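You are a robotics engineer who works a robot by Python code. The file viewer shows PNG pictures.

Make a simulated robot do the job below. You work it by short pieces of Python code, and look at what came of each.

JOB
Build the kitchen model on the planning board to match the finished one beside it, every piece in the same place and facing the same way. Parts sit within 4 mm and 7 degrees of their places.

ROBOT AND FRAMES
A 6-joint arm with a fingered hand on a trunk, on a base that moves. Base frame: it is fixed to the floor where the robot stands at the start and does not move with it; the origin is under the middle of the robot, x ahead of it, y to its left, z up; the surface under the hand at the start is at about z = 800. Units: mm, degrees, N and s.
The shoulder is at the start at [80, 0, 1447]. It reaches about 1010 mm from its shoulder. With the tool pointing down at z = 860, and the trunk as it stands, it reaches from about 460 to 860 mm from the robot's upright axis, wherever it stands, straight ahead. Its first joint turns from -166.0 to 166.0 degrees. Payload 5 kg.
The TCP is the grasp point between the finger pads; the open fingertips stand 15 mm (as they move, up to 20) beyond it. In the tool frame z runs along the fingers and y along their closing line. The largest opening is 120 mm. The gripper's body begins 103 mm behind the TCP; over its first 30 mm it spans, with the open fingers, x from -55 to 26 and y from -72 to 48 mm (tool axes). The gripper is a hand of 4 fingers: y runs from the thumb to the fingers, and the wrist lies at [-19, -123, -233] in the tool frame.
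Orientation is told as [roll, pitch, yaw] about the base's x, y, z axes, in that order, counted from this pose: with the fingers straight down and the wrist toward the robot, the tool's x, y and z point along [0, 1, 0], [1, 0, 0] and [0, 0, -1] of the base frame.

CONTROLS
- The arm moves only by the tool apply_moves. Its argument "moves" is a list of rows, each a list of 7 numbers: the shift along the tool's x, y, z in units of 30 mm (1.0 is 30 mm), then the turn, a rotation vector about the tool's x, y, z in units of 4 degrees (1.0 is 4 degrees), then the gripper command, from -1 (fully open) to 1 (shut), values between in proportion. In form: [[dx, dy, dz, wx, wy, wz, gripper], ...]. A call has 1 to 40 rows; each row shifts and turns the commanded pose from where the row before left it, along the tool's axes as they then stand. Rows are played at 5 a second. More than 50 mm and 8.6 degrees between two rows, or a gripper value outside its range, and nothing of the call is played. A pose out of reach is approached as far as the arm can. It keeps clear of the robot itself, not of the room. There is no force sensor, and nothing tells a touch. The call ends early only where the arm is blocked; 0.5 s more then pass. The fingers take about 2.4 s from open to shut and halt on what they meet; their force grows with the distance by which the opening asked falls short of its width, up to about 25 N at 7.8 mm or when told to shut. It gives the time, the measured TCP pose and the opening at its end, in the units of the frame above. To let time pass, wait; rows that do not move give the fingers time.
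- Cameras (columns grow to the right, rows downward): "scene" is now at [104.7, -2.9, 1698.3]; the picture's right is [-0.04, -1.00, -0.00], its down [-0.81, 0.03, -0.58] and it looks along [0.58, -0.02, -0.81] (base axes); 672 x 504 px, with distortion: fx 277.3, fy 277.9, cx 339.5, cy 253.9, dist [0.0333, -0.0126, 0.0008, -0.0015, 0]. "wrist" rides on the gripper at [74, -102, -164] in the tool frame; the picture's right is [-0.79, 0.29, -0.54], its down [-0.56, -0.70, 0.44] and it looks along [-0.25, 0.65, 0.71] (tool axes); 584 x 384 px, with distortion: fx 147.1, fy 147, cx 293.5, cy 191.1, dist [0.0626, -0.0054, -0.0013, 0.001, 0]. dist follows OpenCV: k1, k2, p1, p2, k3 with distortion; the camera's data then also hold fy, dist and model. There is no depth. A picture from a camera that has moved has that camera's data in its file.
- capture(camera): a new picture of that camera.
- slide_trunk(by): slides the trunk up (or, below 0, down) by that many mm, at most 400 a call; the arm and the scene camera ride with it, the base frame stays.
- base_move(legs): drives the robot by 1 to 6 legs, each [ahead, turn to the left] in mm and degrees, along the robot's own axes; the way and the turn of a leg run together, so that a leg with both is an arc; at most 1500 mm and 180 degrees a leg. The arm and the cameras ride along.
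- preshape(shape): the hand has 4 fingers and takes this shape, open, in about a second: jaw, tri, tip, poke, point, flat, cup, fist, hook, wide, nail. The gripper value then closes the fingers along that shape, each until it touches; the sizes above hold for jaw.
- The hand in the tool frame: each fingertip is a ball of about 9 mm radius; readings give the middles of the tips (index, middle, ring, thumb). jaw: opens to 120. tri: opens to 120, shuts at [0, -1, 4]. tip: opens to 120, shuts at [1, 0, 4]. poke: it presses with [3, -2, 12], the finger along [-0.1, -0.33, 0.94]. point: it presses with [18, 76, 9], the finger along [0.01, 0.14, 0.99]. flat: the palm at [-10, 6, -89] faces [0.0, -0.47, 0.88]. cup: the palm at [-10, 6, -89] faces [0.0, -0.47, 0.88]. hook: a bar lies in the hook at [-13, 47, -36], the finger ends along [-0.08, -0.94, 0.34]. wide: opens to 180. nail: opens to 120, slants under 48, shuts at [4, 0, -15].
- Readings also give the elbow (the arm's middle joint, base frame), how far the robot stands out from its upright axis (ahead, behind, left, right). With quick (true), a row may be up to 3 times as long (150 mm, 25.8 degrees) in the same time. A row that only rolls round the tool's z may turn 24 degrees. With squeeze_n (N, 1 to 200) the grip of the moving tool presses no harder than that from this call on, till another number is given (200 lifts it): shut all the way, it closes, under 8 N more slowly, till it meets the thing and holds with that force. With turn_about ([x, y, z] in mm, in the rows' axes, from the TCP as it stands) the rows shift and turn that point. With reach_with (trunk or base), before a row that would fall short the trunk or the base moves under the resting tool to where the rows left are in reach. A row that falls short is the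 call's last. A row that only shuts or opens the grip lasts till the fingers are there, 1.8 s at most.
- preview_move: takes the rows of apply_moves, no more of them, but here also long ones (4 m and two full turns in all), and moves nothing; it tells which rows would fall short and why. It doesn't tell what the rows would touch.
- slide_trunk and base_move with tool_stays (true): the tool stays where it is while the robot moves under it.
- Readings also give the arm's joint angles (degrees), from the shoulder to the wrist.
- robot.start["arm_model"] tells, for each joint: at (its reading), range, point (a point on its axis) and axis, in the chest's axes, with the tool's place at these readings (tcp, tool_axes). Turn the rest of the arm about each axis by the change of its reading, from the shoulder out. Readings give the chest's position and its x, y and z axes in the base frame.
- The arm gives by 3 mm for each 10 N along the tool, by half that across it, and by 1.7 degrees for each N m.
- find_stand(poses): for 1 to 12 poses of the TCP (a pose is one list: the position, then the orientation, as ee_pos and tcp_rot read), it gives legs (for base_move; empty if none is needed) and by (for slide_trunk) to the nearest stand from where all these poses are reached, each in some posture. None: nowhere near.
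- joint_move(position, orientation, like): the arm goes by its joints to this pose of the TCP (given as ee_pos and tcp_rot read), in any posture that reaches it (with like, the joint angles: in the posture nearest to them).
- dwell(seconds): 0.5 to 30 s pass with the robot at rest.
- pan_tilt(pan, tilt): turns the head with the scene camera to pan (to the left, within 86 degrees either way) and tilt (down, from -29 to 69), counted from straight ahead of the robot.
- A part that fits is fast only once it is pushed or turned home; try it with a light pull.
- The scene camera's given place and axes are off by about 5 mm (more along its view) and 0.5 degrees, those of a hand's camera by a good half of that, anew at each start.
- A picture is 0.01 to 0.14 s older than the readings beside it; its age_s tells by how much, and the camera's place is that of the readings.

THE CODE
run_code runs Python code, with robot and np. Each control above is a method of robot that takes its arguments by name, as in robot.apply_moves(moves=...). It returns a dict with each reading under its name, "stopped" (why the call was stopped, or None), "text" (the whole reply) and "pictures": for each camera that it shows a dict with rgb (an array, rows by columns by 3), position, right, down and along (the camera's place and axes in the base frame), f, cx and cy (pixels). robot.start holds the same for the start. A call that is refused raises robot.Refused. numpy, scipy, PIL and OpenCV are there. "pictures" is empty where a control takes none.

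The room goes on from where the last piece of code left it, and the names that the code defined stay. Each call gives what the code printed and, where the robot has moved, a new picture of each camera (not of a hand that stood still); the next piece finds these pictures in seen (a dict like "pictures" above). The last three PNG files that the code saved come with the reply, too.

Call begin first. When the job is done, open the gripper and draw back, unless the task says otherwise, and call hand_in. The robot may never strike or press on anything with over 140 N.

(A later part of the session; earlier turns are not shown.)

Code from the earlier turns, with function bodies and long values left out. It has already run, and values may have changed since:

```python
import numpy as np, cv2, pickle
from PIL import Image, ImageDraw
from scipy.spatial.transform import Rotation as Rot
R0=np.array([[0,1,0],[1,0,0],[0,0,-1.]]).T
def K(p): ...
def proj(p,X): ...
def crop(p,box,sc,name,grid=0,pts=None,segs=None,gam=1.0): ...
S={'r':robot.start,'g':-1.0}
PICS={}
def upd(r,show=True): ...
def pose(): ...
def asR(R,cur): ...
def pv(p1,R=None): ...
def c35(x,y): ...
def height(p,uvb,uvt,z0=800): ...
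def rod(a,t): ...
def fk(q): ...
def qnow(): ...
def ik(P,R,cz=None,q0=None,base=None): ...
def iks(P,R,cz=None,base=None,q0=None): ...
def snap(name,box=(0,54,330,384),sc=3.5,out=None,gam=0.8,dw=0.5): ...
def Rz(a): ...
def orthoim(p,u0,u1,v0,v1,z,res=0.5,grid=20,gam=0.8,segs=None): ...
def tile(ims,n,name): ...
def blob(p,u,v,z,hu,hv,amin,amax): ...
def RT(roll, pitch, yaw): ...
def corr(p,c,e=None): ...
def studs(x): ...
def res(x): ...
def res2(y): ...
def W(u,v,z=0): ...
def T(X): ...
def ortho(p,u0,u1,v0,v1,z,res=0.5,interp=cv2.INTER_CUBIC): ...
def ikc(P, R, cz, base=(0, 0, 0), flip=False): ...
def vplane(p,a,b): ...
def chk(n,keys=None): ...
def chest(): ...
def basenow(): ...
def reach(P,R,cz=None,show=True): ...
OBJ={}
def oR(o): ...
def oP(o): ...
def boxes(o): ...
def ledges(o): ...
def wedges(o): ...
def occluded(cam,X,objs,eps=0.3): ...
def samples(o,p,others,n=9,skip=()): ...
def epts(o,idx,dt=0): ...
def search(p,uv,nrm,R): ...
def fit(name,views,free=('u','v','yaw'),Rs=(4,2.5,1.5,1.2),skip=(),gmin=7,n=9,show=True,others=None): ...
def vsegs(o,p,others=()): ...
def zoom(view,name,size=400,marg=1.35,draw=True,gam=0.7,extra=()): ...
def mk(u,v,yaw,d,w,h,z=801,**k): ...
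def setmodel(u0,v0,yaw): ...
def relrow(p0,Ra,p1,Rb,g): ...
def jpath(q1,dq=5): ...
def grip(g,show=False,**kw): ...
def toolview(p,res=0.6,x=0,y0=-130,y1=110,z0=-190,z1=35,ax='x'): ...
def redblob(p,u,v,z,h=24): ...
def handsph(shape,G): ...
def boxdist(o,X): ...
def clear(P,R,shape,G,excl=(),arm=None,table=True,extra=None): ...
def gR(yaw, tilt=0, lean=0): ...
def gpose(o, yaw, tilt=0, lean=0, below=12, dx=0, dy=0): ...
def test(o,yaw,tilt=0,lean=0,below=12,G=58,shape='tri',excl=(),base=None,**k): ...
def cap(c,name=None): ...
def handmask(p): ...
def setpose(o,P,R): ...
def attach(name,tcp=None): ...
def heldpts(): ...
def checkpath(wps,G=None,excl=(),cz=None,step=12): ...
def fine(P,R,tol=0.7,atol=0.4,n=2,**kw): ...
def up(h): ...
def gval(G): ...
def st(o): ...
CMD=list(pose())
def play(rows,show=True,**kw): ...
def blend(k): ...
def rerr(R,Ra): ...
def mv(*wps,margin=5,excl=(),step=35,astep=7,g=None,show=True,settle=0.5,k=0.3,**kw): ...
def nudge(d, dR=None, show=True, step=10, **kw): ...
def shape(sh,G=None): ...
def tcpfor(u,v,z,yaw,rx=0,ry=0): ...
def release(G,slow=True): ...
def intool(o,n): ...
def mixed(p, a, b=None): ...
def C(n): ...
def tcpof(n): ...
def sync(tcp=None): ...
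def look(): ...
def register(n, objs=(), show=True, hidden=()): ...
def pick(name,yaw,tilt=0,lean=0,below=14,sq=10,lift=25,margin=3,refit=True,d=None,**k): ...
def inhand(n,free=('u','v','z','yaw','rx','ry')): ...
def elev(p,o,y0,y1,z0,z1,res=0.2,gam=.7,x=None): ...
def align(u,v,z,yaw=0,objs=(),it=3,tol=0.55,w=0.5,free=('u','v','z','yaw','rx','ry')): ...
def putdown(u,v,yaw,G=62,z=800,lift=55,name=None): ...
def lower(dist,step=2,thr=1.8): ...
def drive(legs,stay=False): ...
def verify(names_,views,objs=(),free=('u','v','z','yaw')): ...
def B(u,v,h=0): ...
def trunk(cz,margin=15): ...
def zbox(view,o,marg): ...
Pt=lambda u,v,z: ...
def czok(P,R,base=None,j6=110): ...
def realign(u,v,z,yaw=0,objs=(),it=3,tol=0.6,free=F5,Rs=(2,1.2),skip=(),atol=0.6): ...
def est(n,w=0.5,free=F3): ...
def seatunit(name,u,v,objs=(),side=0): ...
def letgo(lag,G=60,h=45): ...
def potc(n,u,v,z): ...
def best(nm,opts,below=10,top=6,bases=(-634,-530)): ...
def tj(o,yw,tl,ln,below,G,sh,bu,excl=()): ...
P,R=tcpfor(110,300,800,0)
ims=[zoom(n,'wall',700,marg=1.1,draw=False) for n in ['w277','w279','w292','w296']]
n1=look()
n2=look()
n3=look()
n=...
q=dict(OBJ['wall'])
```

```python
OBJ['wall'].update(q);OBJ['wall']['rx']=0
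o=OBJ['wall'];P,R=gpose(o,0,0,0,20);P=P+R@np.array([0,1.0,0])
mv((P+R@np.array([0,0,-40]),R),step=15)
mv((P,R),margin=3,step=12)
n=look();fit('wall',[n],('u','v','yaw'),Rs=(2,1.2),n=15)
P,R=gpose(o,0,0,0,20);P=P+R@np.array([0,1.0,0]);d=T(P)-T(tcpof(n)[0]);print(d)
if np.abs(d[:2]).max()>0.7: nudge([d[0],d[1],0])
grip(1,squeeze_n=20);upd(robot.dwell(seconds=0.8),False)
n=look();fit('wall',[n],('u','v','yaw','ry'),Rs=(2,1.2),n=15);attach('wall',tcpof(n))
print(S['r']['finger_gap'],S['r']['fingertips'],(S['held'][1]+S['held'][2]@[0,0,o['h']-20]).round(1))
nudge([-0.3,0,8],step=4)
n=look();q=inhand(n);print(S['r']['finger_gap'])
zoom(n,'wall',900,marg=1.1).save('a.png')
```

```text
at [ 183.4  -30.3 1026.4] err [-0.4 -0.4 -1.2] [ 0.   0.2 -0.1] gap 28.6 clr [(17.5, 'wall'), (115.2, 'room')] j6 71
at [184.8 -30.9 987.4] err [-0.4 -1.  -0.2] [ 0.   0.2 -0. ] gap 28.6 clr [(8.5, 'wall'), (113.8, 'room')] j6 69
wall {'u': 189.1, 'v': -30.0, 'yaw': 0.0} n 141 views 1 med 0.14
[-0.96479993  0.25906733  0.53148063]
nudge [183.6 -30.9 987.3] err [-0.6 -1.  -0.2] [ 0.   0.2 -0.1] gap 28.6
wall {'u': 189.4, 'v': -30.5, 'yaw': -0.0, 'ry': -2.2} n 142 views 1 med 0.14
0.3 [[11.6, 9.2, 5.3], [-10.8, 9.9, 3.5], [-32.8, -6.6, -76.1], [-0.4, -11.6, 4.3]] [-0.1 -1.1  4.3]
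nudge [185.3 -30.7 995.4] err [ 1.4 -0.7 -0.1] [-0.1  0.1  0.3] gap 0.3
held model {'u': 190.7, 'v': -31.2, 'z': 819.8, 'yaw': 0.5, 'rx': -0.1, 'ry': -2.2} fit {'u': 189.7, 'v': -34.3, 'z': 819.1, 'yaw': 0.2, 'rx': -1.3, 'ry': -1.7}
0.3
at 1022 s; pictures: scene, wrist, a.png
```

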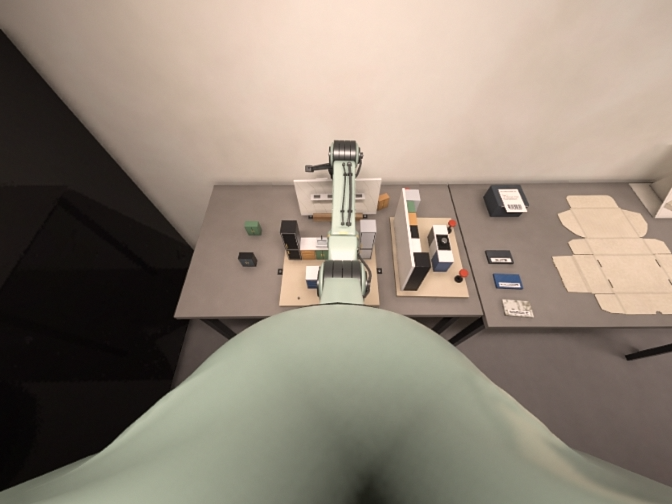

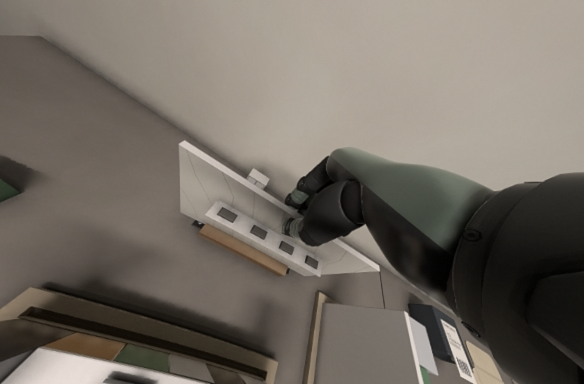

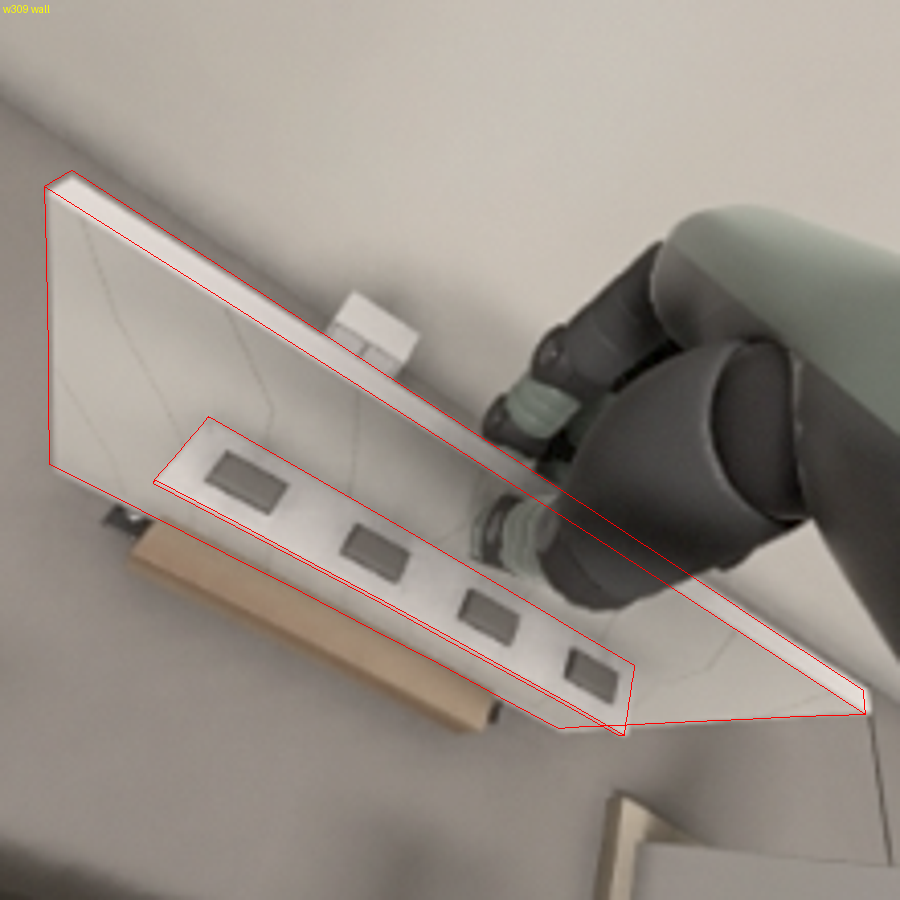

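```python
F6=('u','v','z','yaw','rx','ry')
nudge([-0.8,0,22],step=6)
n=look();q=inhand(n)
OBJ['wall'].update(q);fit('wall',[n],F6,Rs=(1.5,1.2),n=21);attach('wall',tcpof(n))
P,R=tcpfor(140,-20,841,0)
mv((P,R),step=10,astep=1.5,margin=3)
n=look();register(n,['top','tall','board']);q=inhand(n);print(S['r']['finger_gap'])
zoom(n,'wall',900,marg=1.1).save('a.png')
```

```text
nudge [ 184.   -30.2 1018.3] err [ 0.9 -0.3  0.8] [-0.1  0.1  0.4] gap 0.4
held model {'u': 189.3, 'v': -30.2, 'z': 841.6, 'yaw': 0.6, 'rx': 0.0, 'ry': -2.2} fit {'u': 184.4, 'v': -32.9, 'z': 840.6, 'yaw': 2.3, 'rx': -1.0, 'ry': -0.3}
wall {'u': 184.4, 'v': -32.8, 'z': 840.6, 'yaw': 2.3, 'rx': -1.0, 'ry': -0.4} n 215 views 1 med 0.1
at [ 140.8  -20.9 1019.2] err [ 0.5 -0.5  0.5] [ 0.  -0.1  0.4] gap 0.4 clr [(15.7, 'rack'), (38.8, 'table')] j6 75
reg w311 [] 63 [ 0.4  0.2 -0.3] [-0.1   0.03 -0.09]
held model {'u': 140.4, 'v': -19.4, 'z': 840.9, 'yaw': 0.5, 'rx': 0.2, 'ry': -0.1} fit {'u': 139.9, 'v': -19.5, 'z': 840.7, 'yaw': 0.5, 'rx': 0.0, 'ry': 0.2}
0.4
at 1026 s; pictures: scene, wrist, a.png
```

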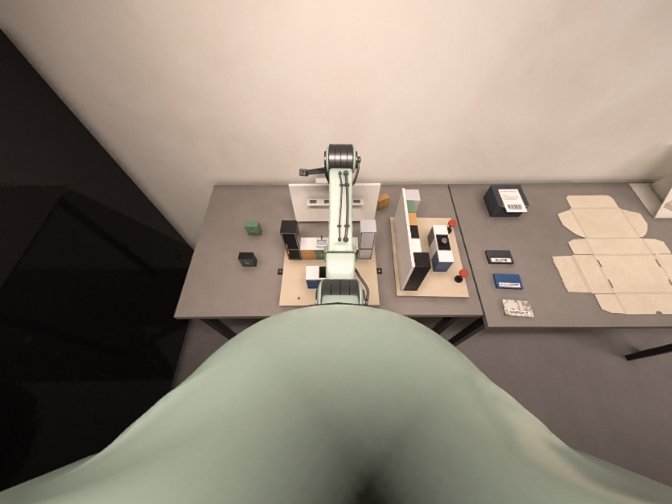

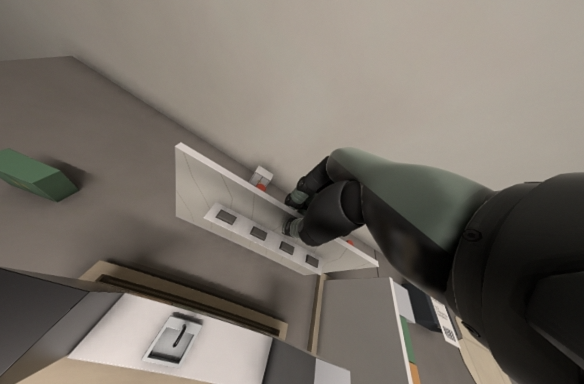

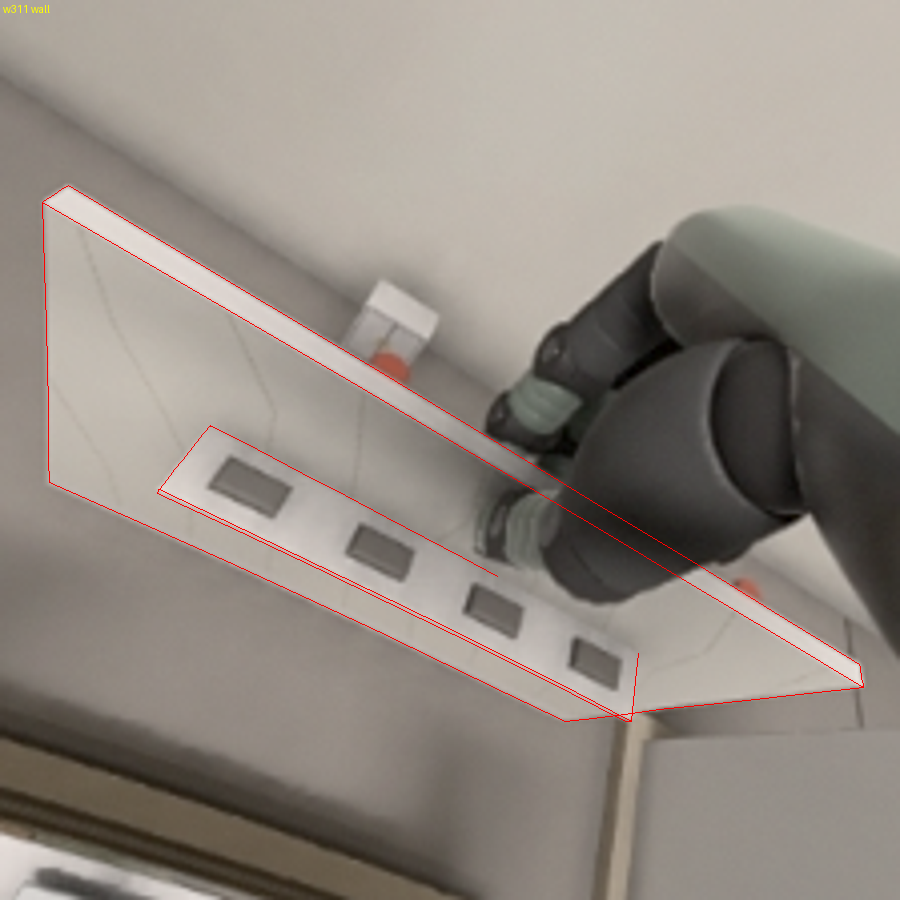

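```python
OBJ['wall'].update(q);attach('wall',tcpof(n))
P,R=tcpfor(66,0,828,0)
mv((P+up(8),R),(P,R),step=12,margin=3)
REG=['top','tall','fridge','itop']
n=realign(66,0,827,0,objs=REG,it=3,tol=0.5,free=F6,atol=0.25)
register(n,REG)
tile([zoom(n,'wall',900,marg=1.2,extra=('tall','fridge','top'))],1,'a.png')
```

```text
at [  66.1    0.  1004.6] err [-0.   0.7 -1.3] [-0.1 -0.1  0. ] gap 0.0 clr [(11.5, 'fridge'), (12.3, 'tall')] j6 81
  now {'u': 64.0, 'v': -3.1, 'z': 827.4, 'yaw': 0.9, 'rx': -1.2, 'ry': 0.9}
  now {'u': 67.2, 'v': 3.7, 'z': 827.5, 'yaw': 2.4, 'rx': 1.1, 'ry': -0.5}
  now {'u': 66.4, 'v': 0.3, 'z': 827.2, 'yaw': 0.4, 'rx': 0.1, 'ry': -0.2}
reg w314 [] 138 [0.3 0.3 0.8] [-0.18 -0.03 -0.  ]
at 1031 s; pictures: scene, wrist, a.png
```

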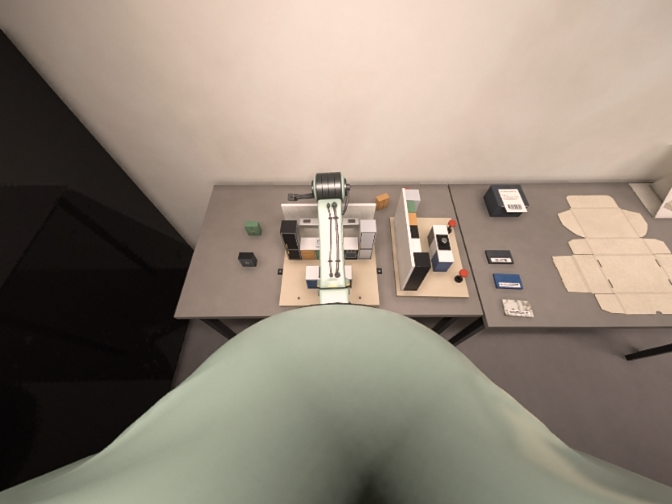

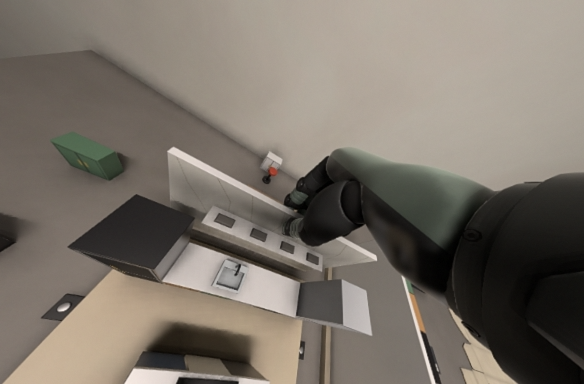

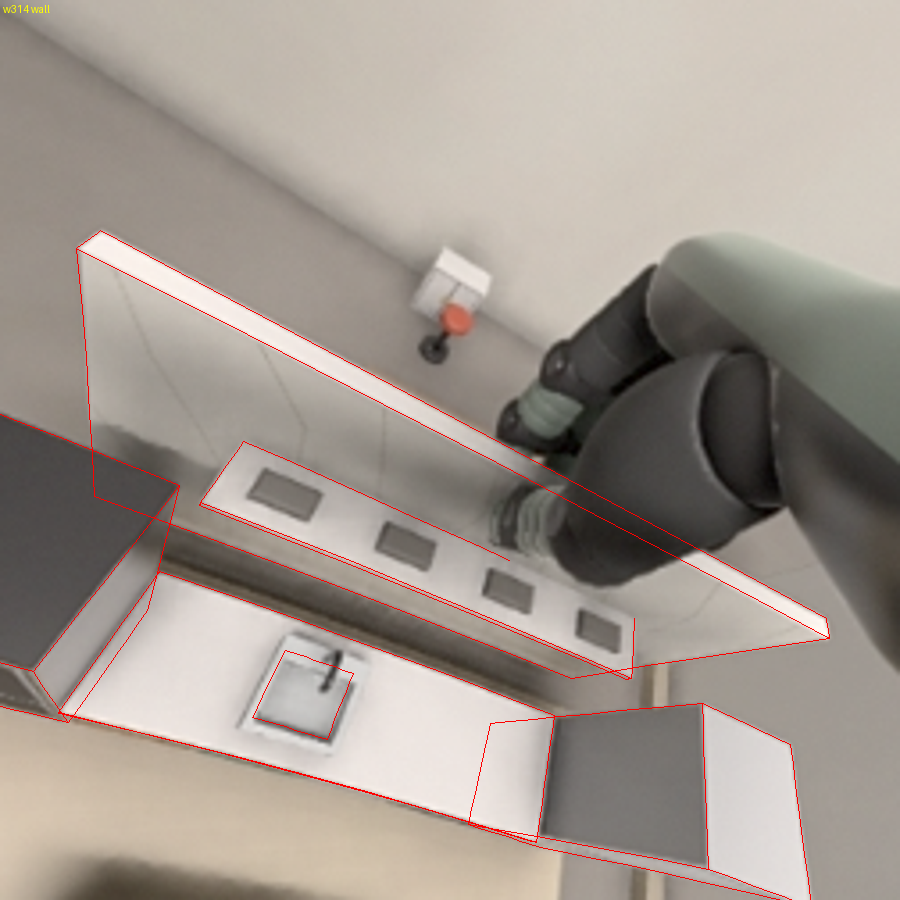

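```python
def wfit(n,free=F6,Rs=(2,1.5,1.2)):
    o=OBJ['wall'];q=dict(o);fit(q,[n],free,Rs=Rs,n=21,show=False,others=[b for b in OBJ.values() if b is not o]);return q
def intool(q,n):
    P,R=tcpof(n);M=R.T@oR(q);M0=R0.T@Rz(0)
    return (R.T@(oP(q)+oR(q)@[0,0,q['h']-20]-P)).round(1),np.degrees(Rot.from_matrix(R0@M).as_rotvec()).round(2)
for n in('w310','w311','w312','w313','w314'):
    pass
L=[]
for i in range(4):
    upd(robot.dwell(seconds=0.5+0.13*i),False);n=look();register(n,REG,show=False);q=wfit(n);print(n,st(q),intool(q,n),S['r']['finger_gap'],S['r']['t']);L.append(n)
box=(150,130,400,300)
tile([crop(PICS[n],box,3,None) for n in('w311','w312','w313',L[-1])],2,'a.png')
```

```text
w315 {'u': 66.1, 'v': 0.4, 'z': 827.3, 'yaw': 0.4, 'rx': 0.1, 'ry': -0.1} (array([ 0.9, -0.7,  5.7]), array([-0.91,  2.1 ,  5.55])) 0.0 1031.4
w316 {'u': 66.2, 'v': 0.5, 'z': 827.2, 'yaw': 0.4, 'rx': 0.1, 'ry': -0.1} (array([ 0.9, -0.7,  5.7]), array([-0.93,  2.05,  5.52])) 0.0 1032.0
w317 {'u': 66.2, 'v': -0.4, 'z': 827.3, 'yaw': -0.6, 'rx': -0.1, 'ry': -0.1} (array([ 0.8, -0.7,  5.6]), array([-1.17,  2.06,  4.62])) 0.0 1032.8
w318 {'u': 66.2, 'v': -0.5, 'z': 827.3, 'yaw': -0.5, 'rx': -0.1, 'ry': -0.1} (array([ 0.9, -0.7,  5.6]), array([-1.21,  2.06,  4.63])) 0.0 1033.7
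at 1034 s; pictures: scene, wrist, a.png
```

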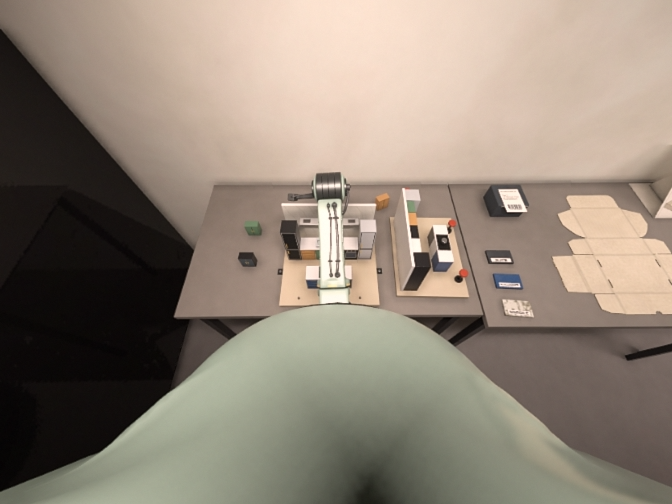

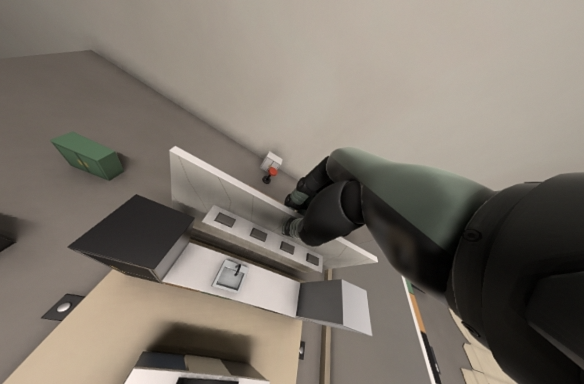

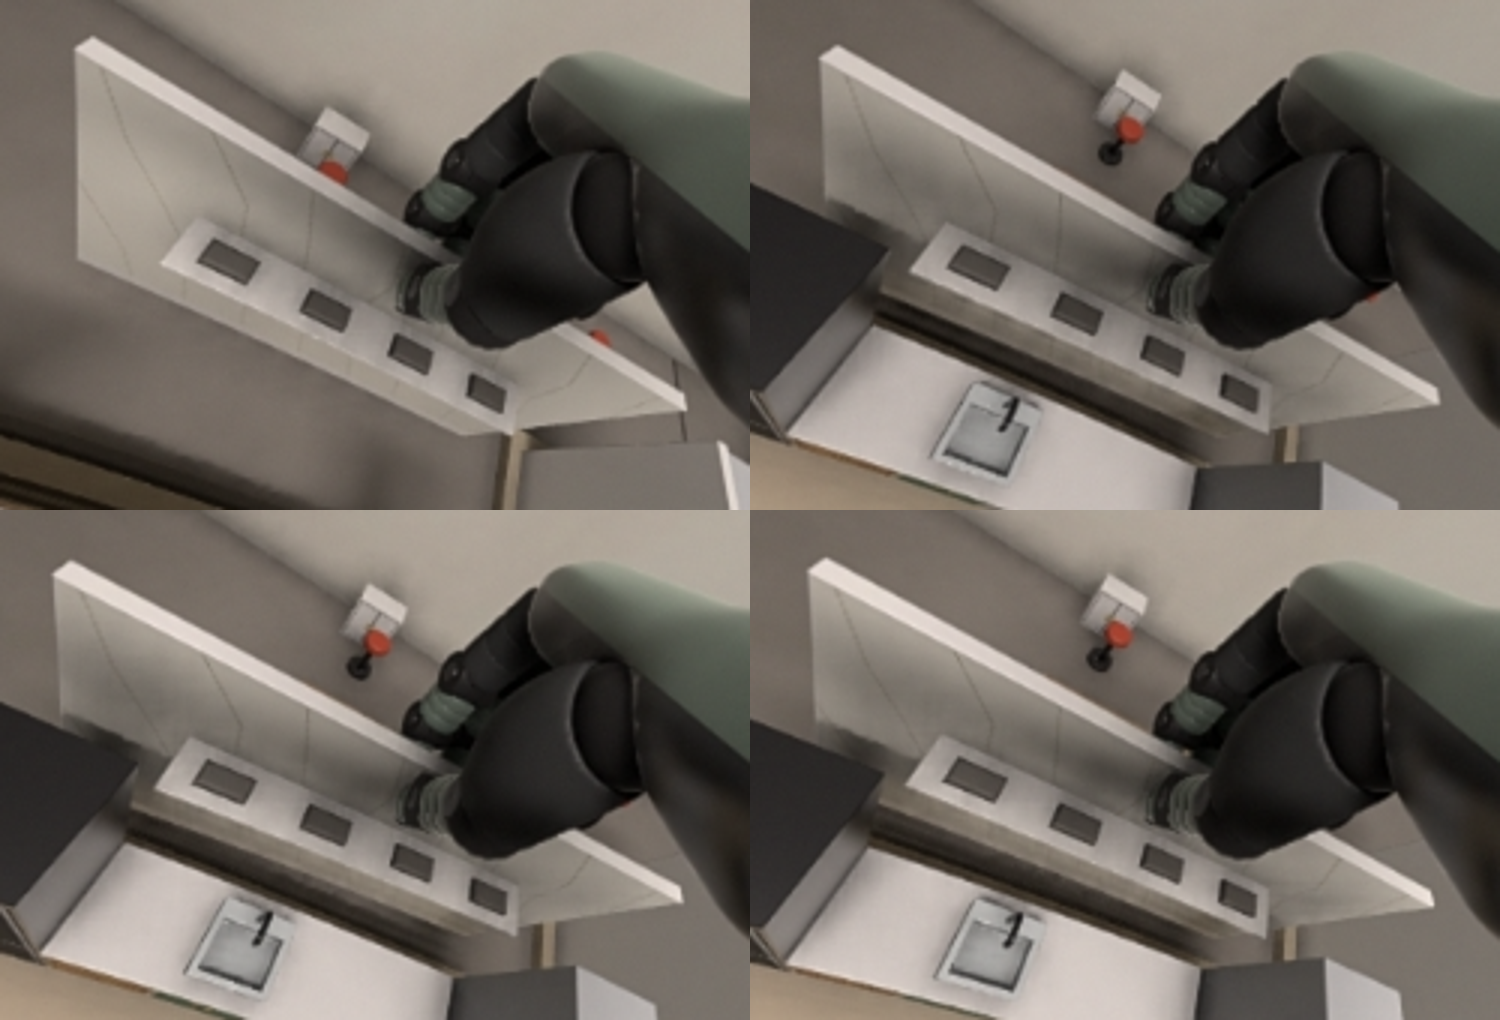

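```python
def wstep(u,v,z,tol=0.35,gain=0.8):
    n=look();register(n,REG,show=False);q=wfit(n);OBJ['wall'].update(q);tc=tcpof(n);attach('wall',tc);o=OBJ['wall']
    print(n,st(o),intool(q,n)[1])
    da=np.array([-o['rx'],-o['ry'],-o['yaw']]);da[np.abs(da)<[.15,.15,tol]]=0;da*=gain
    P,R=tcpfor(u,v,z,o['yaw']+da[2],o['rx']+da[0],o['ry']+da[1]);nudge(T(P)-T(tc[0]),rerr(R,tc[1]),show=False,step=3)
    upd(robot.dwell(seconds=0.5),False)
def wlook():
    n=look();register(n,REG,show=False);q=wfit(n);OBJ['wall'].update(q);attach('wall',tcpof(n));print(n,st('wall'),intool(q,n)[1]);return n
wstep(59,0,826);wstep(52,0,826);wstep(42,0,825.5);wstep(35,0,825)
n=wlook()
tile([zoom(n,'wall',900,marg=1.2,extra=('tall','fridge'))],1,'a.png')
```

```text
w319 {'u': 66.2, 'v': -0.4, 'z': 827.3, 'yaw': -0.5, 'rx': -0.1, 'ry': -0.1} [-1.18  2.06  4.64]
w320 {'u': 59.1, 'v': -0.6, 'z': 825.8, 'yaw': -0.6, 'rx': -0.3, 'ry': -0.2} [-1.37  2.11  4.54]
w321 {'u': 52.4, 'v': 0.4, 'z': 825.8, 'yaw': -0.1, 'rx': 0.0, 'ry': 0.0} [-1.53  2.28  4.49]
w322 {'u': 43.1, 'v': -2.2, 'z': 825.5, 'yaw': -2.3, 'rx': -0.6, 'ry': -0.5} [-2.18  1.67  2.28]
w323 {'u': 34.8, 'v': 0.0, 'z': 824.9, 'yaw': -0.2, 'rx': -0.1, 'ry': -0.0} [-2.12  1.62  2.63]
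at 1042 s; pictures: scene, wrist, a.png
```

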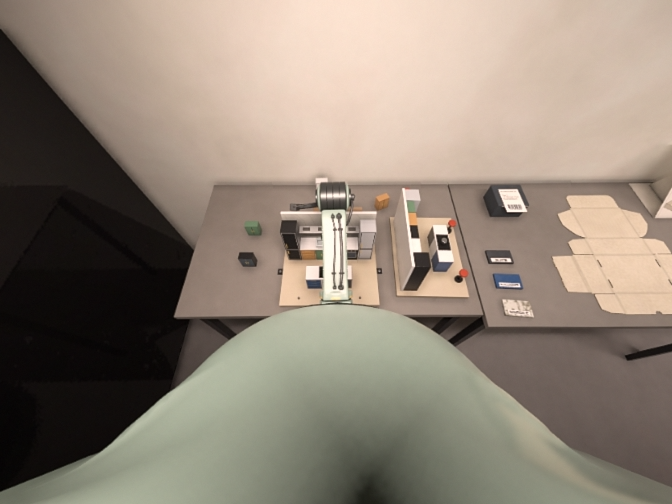

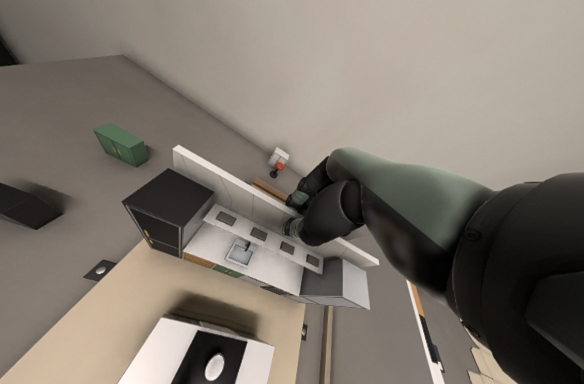

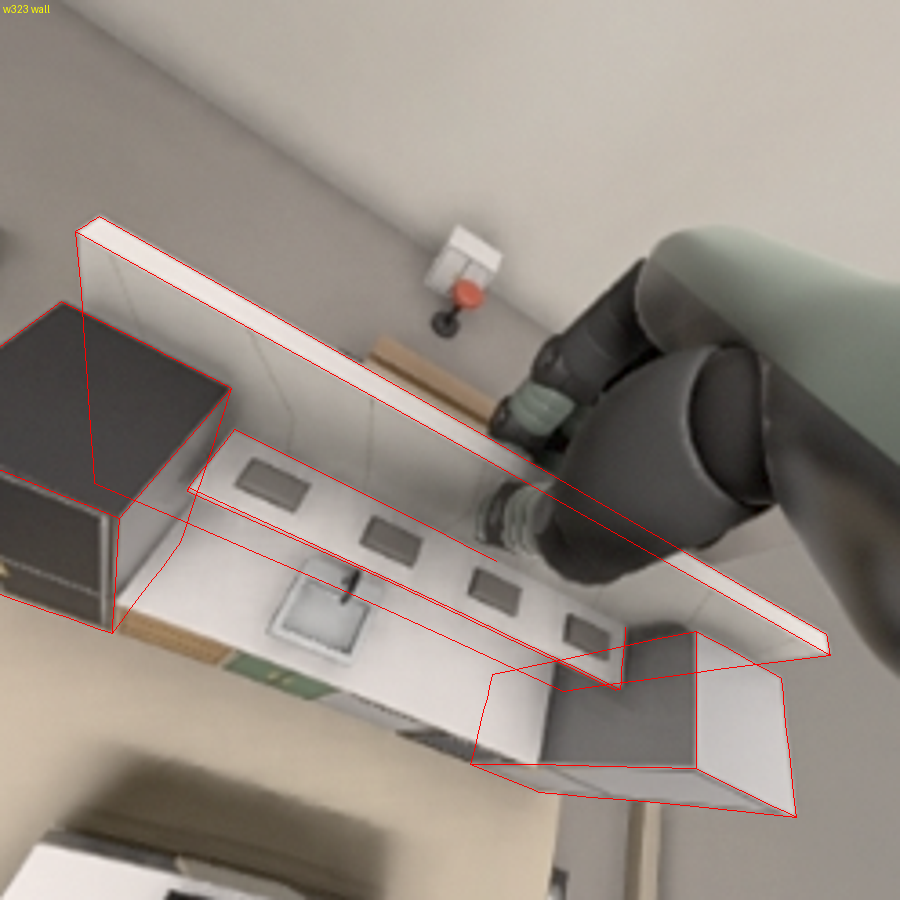

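```python
wstep(31,0,824);wstep(29.2,0,823)
n=wlook();o=OBJ['wall']
if abs(o['u']-29.1)>0.7 or abs(o['v'])>0.8 or abs(o['yaw'])>0.4: wstep(29.2,0,823);n=wlook()
lag=lower(12,step=2,thr=1.7)
n=wlook()
tile([zoom(n,'wall',900,marg=1.2,extra=('tall','fridge'))],1,'a.png')
```

```text
w324 {'u': 34.9, 'v': 0.1, 'z': 824.9, 'yaw': -0.1, 'rx': -0.1, 'ry': -0.1} [-2.1   1.59  2.65]
w325 {'u': 30.5, 'v': 0.2, 'z': 823.9, 'yaw': 0.3, 'rx': 0.0, 'ry': 0.1} [-2.07  1.71  3.04]
w326 {'u': 29.6, 'v': 0.2, 'z': 822.9, 'yaw': 0.0, 'rx': -0.1, 'ry': -0.0} [-2.04  1.65  2.86]
  lowered (travel, lag) [(-0.9, 1.1), (-3.7, 0.3), (-4.2, 1.8)]
w327 {'u': 30.3, 'v': -1.6, 'z': 818.8, 'yaw': 0.2, 'rx': -0.8, 'ry': -0.2} [-2.8   1.36  3.16]
at 1048 s; pictures: scene, wrist, a.png
```

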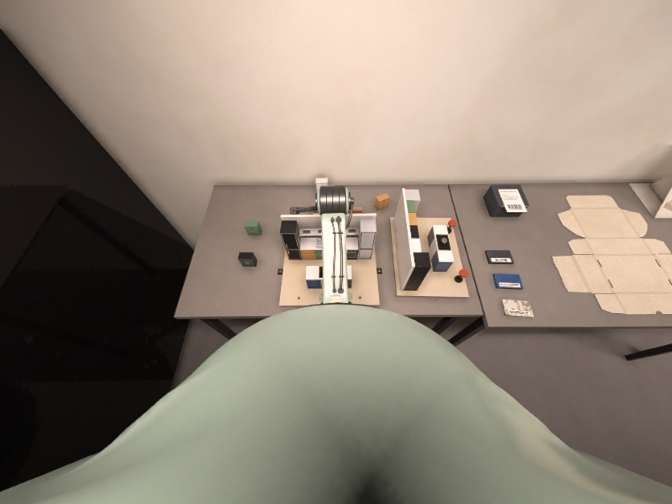

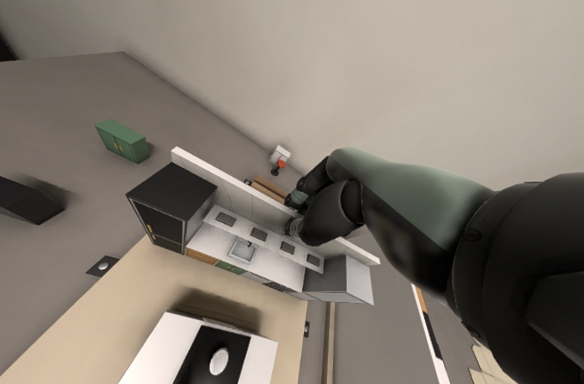

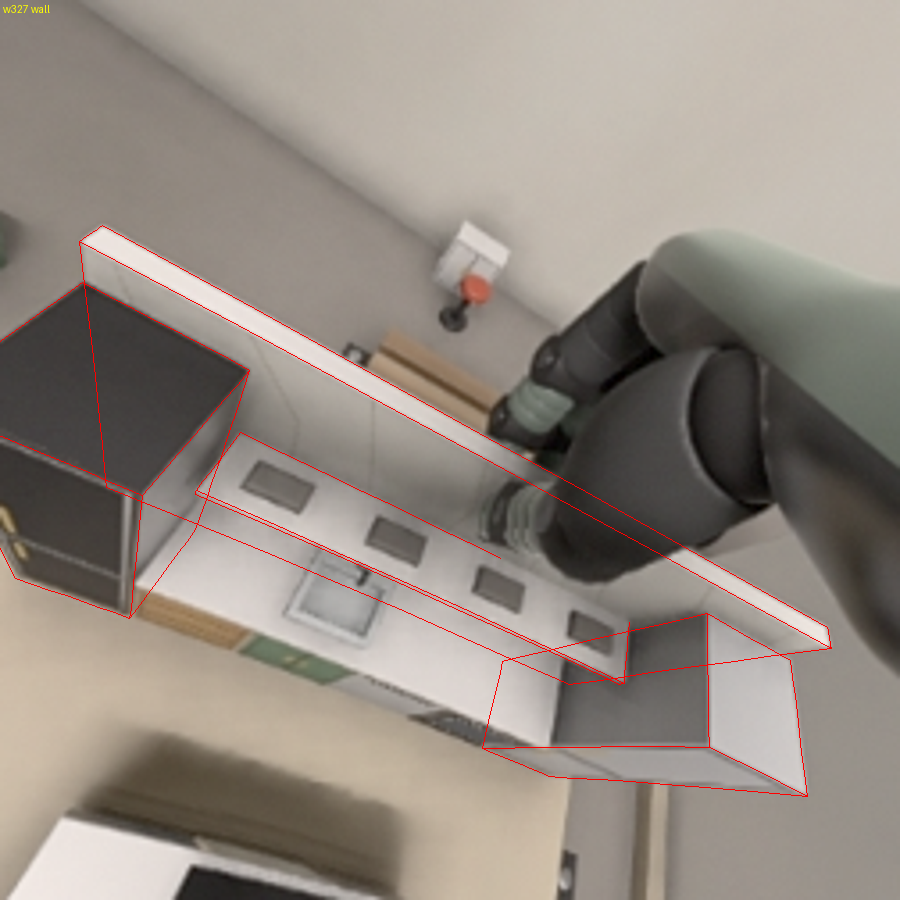

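```python
nudge([0,0,3.5],step=2)
wstep(28.8,0,822)
n=wlook();o=OBJ['wall']
if abs(o['u']-28.8)>0.6 or abs(o['v'])>0.8 or abs(o['yaw'])>0.4: wstep(28.8,0,822);n=wlook()
for i in range(3):
    e=nudge([0,0,-2],show=False);n=wlook();print('   lag',e.round(1))
    if abs(OBJ['wall']['rx'])>0.6: break
tile([zoom(n,'wall',900,marg=1.2,extra=('tall','fridge'))],1,'a.png')
```

```text
nudge [ 29.4  -2.5 998.5] err [-0.2 -1.5 -0. ] [-0.  -0.1  0.1] gap 0.1
w328 {'u': 30.2, 'v': 0.4, 'z': 820.6, 'yaw': 0.3, 'rx': -0.0, 'ry': -0.2} [-2.15  1.3   2.92]
w329 {'u': 30.8, 'v': -1.3, 'z': 822.0, 'yaw': 0.4, 'rx': -0.4, 'ry': -0.6} [-2.24  0.95  3.04]
w330 {'u': 30.8, 'v': -1.3, 'z': 821.9, 'yaw': 0.4, 'rx': -0.4, 'ry': -0.6} [-2.25  0.96  3.03]
w331 {'u': 29.1, 'v': -1.2, 'z': 821.4, 'yaw': -0.5, 'rx': -0.5, 'ry': -0.4} [-2.89  0.34  2.48]
w332 {'u': 28.9, 'v': -1.9, 'z': 819.5, 'yaw': -0.4, 'rx': -0.6, 'ry': -0.3} [-3.13  0.63  2.64]
   lag [-0.9 -0.5 -0.7]
at 1054 s; pictures: scene, wrist, a.png
```

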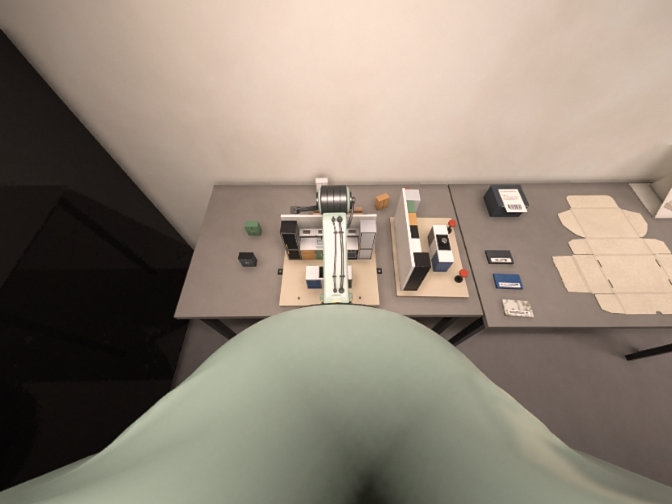

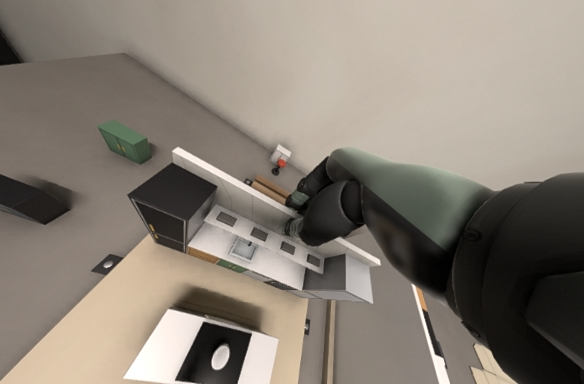

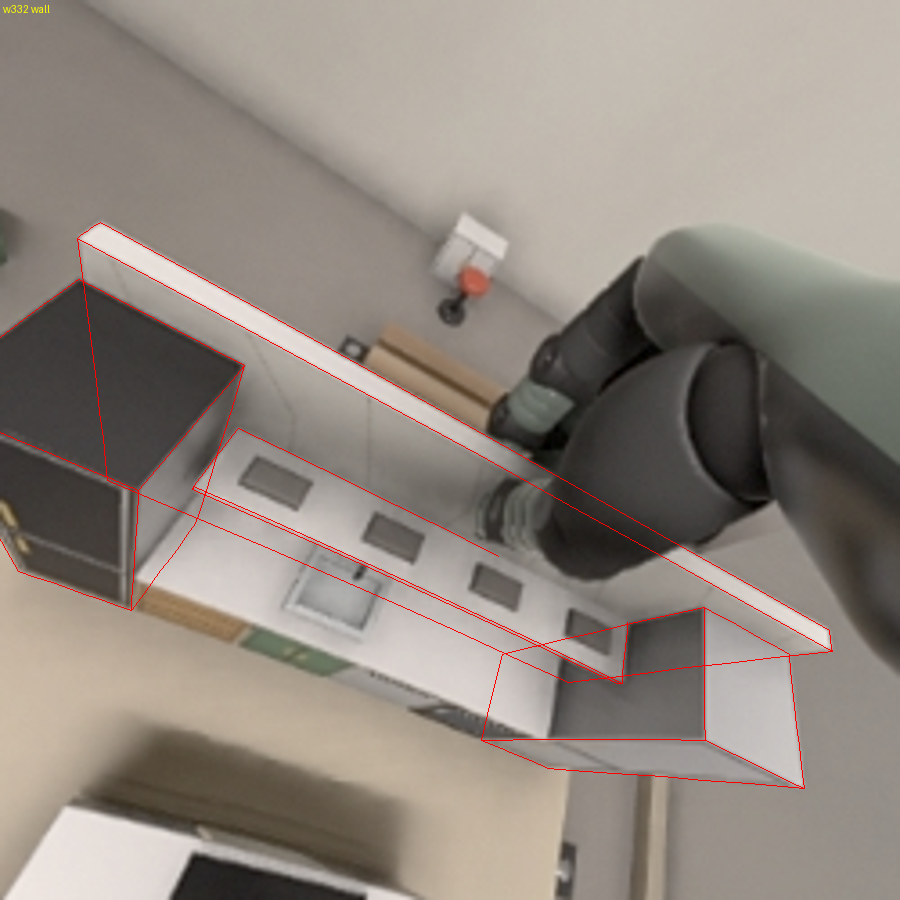

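```python
nudge([0,1.8,0.5],[0,0,0.3],show=False);n=wlook()
e0=T(pose()[0])-T(CMD[0])
for i in range(8):
    o=OBJ['wall'];d=[0,0,-2]
    if o['z']>816.5: d[0]=float(np.clip(28.9-o['u'],-.6,.6))*0.7;d[1]=float(np.clip(-o['v'],-.8,.8))*0.7
    e=nudge(d,show=False)-e0;n=wlook();print('   lag',e.round(1),'top',round(OBJ['wall']['z']+192.6,1))
    if e[2]>2.2 or abs(OBJ['wall']['rx'])>1.2: break
tile([zoom(n,'wall',900,marg=1.2,extra=('tall','fridge'))],1,'a.png')
```

```text
w333 {'u': 29.3, 'v': -0.6, 'z': 819.8, 'yaw': -0.1, 'rx': -1.0, 'ry': -0.7} [-3.37  0.41  2.53]
w334 {'u': 30.5, 'v': 0.3, 'z': 818.8, 'yaw': 0.0, 'rx': -0.8, 'ry': -1.1} [-3.13 -0.09  2.9 ]
   lag [ 0.3 -1.4  2. ] top 1011.4
w335 {'u': 31.3, 'v': 1.6, 'z': 819.3, 'yaw': 0.7, 'rx': 0.1, 'ry': -1.7} [-2.26 -0.7   3.42]
   lag [-0.  -0.3  3.8] top 1011.9
at 1058 s; pictures: scene, wrist, a.png
```

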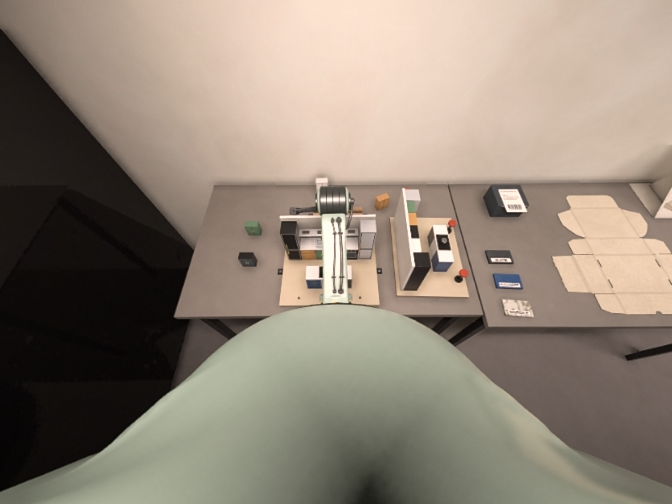

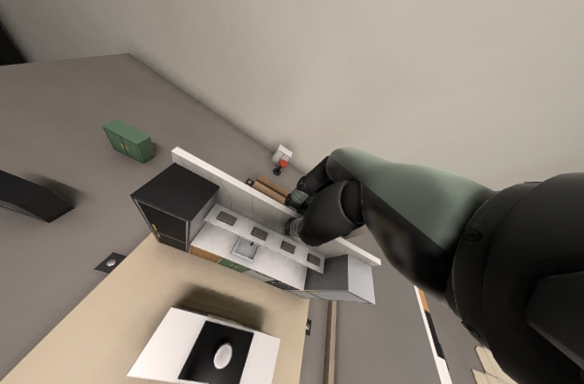

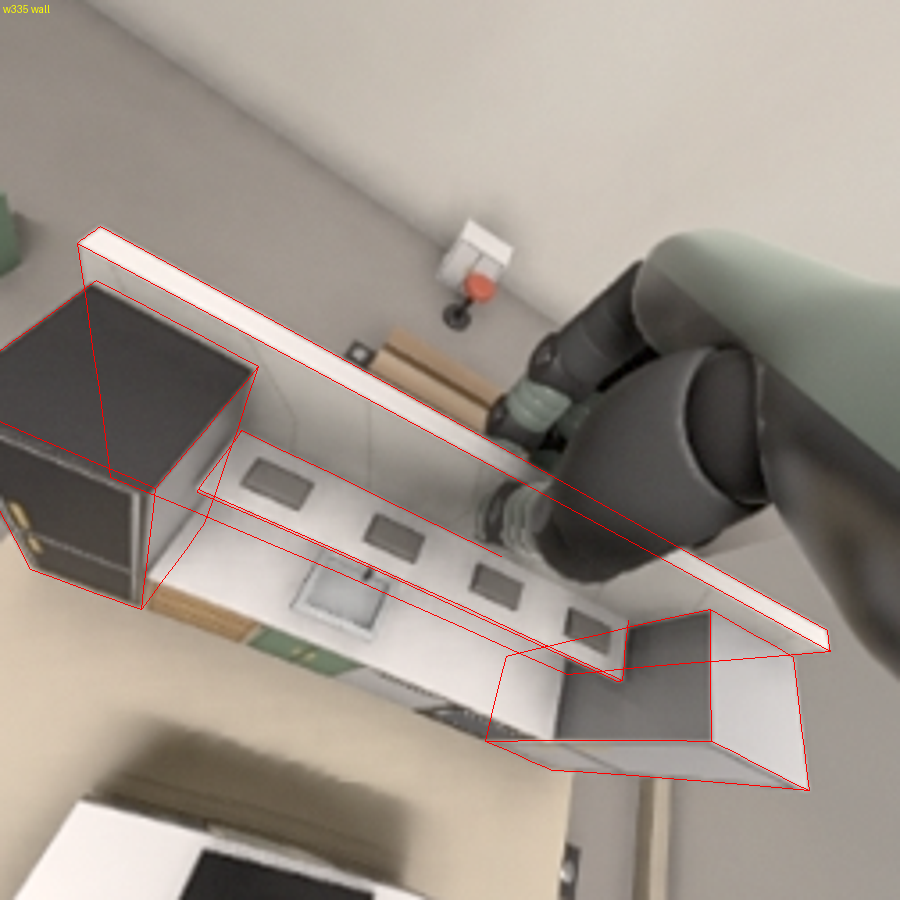

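```python
nudge([2.0,0,3.5],step=2);nudge([2.5,0,4],step=2)
upd(robot.dwell(seconds=0.8),False)
n=look();register(n,['top','itop']);q=wfit(n);OBJ['wall'].update(q);attach('wall',tcpof(n));print(st('wall'),intool(q,n))
for k in('tall','fridge'):
    t=dict(OBJ[k]);fit(t,[n],('u','v','yaw','rx','ry'),Rs=(2,1.2),n=15,others=[b for kk,b in OBJ.items() if kk!=k])
tile([zoom(n,'wall',900,marg=1.5,extra=('tall','fridge','top'))],1,'a.png')
```

```text
nudge [ 28.2   2.5 998.7] err [-1.3  1.4  0.7] [ 0.2 -0.1  0. ] gap 0.9
nudge [  31.4    1.8 1003. ] err [-0.6  0.7  1. ] [ 0.2 -0.2  0.1] gap 0.9
reg w336 [] 49 [ 0.2  0.1 -0. ] [-0.   -0.01 -0.02]
{'u': 34.2, 'v': 6.0, 'z': 825.1, 'yaw': 1.4, 'rx': 1.4, 'ry': -1.3} (array([-0.4, -1.3,  4.4]), array([-0.9 , -0.12,  3.92]))
 {'u': -1.1, 'v': 126.2, 'yaw': -1.1, 'rx': -0.7, 'ry': 0.1} n 80 views 1 med 0.2
 {'u': 2.4, 'v': -127.7, 'yaw': 0.1, 'rx': -0.2, 'ry': -0.7} n 91 views 1 med 0.05
at 1061 s; pictures: scene, wrist, a.png
```

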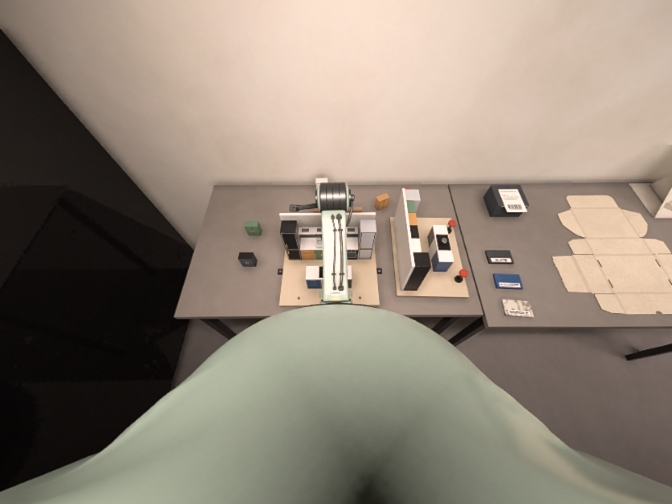

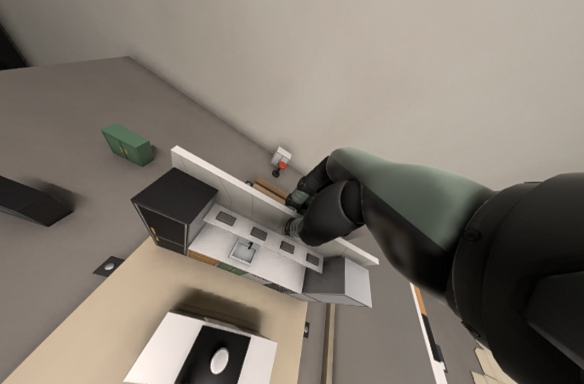

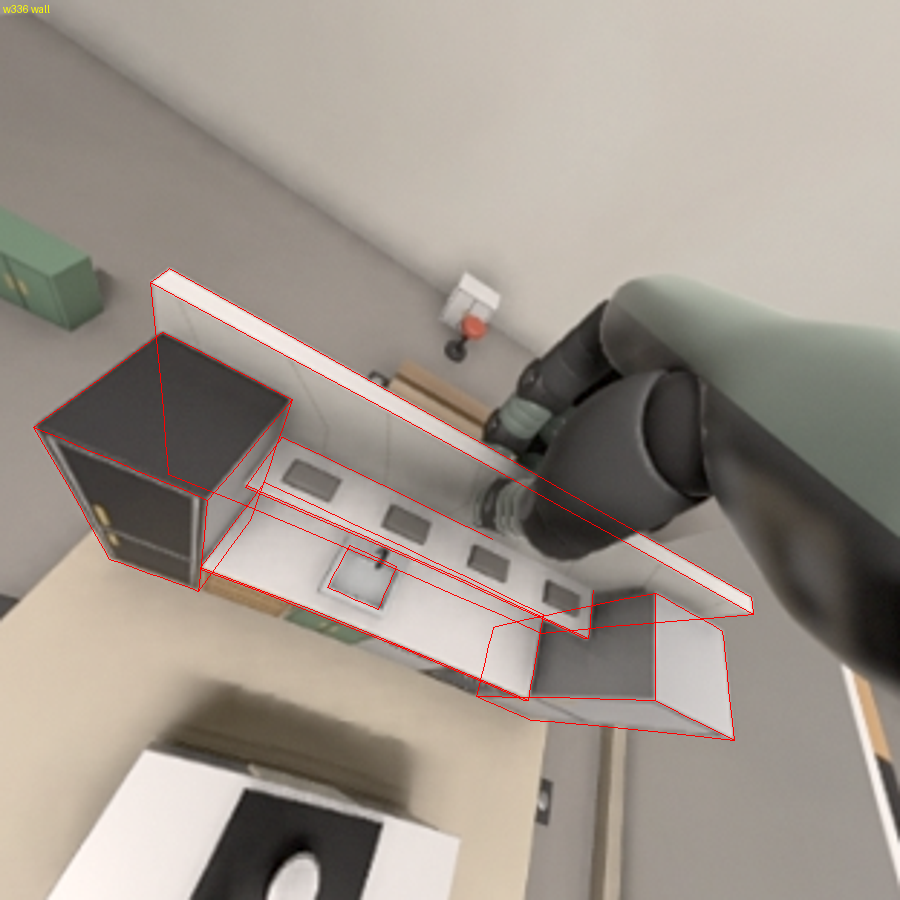

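```python
import inspect
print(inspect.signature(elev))
wr={'u':190.5,'v':-29.9,'z':810.6,'yaw':-0.1,'ry':-2.0,'rx':0,'w':305.1,'h':192.6,'d':8.5,'shelf':126.7,'sd':26.9,'sw':198.4,'st':3.5}
def planeim(p,O_,ax,ay,x0,x1,y0,y1,res=0.1,gam=0.7,grid=5):
    xs=np.arange(x0,x1,res);ys=np.arange(y1,y0,-res);X,Y=np.meshgrid(xs,ys)
    Q=O_+X.ravel()[:,None]*ax+Y.ravel()[:,None]*ay;uv=proj(p,Q).astype(np.float32)
    a=cv2.remap(p['rgb'],uv[:,0].reshape(X.shape),uv[:,1].reshape(X.shape),cv2.INTER_CUBIC);a=(255*(a/255.)**gam).astype(np.uint8)
    im=Image.fromarray(a);d=ImageDraw.Draw(im)
    for x in range(int(np.ceil(x0/grid))*grid,int(x1),grid): d.line([((x-x0)/res,0),((x-x0)/res,8)],fill=(255,255,0));d.text(((x-x0)/res+2,8),str(x),fill=(255,255,0))
    for y in range(int(np.ceil(y0/grid))*grid,int(y1),grid): d.line([(0,(y1-y)/res),(8,(y1-y)/res)],fill=(255,255,0));d.text((10,(y1-y)/res-5),str(y),fill=(255,255,0))
    return im
Rw=oR(wr);Pw=oP(wr);ims=[]
for n in('w277','w279','w280','w281'):
    ims.append(planeim(C(n),Pw+Rw@[0,152.55,0],Rw[:,0],Rw[:,2],-17,17,-15,20))
for n in('w290','w291','w292','w282'):
    ims.append(planeim(C(n),Pw+Rw@[-4.25,152.55,0],-Rw[:,1],Rw[:,2],-12,22,-15,20))
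tile(ims,4,'a.png')
```

```text
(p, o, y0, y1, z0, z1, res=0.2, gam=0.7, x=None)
at 1061 s; pictures: a.png
```

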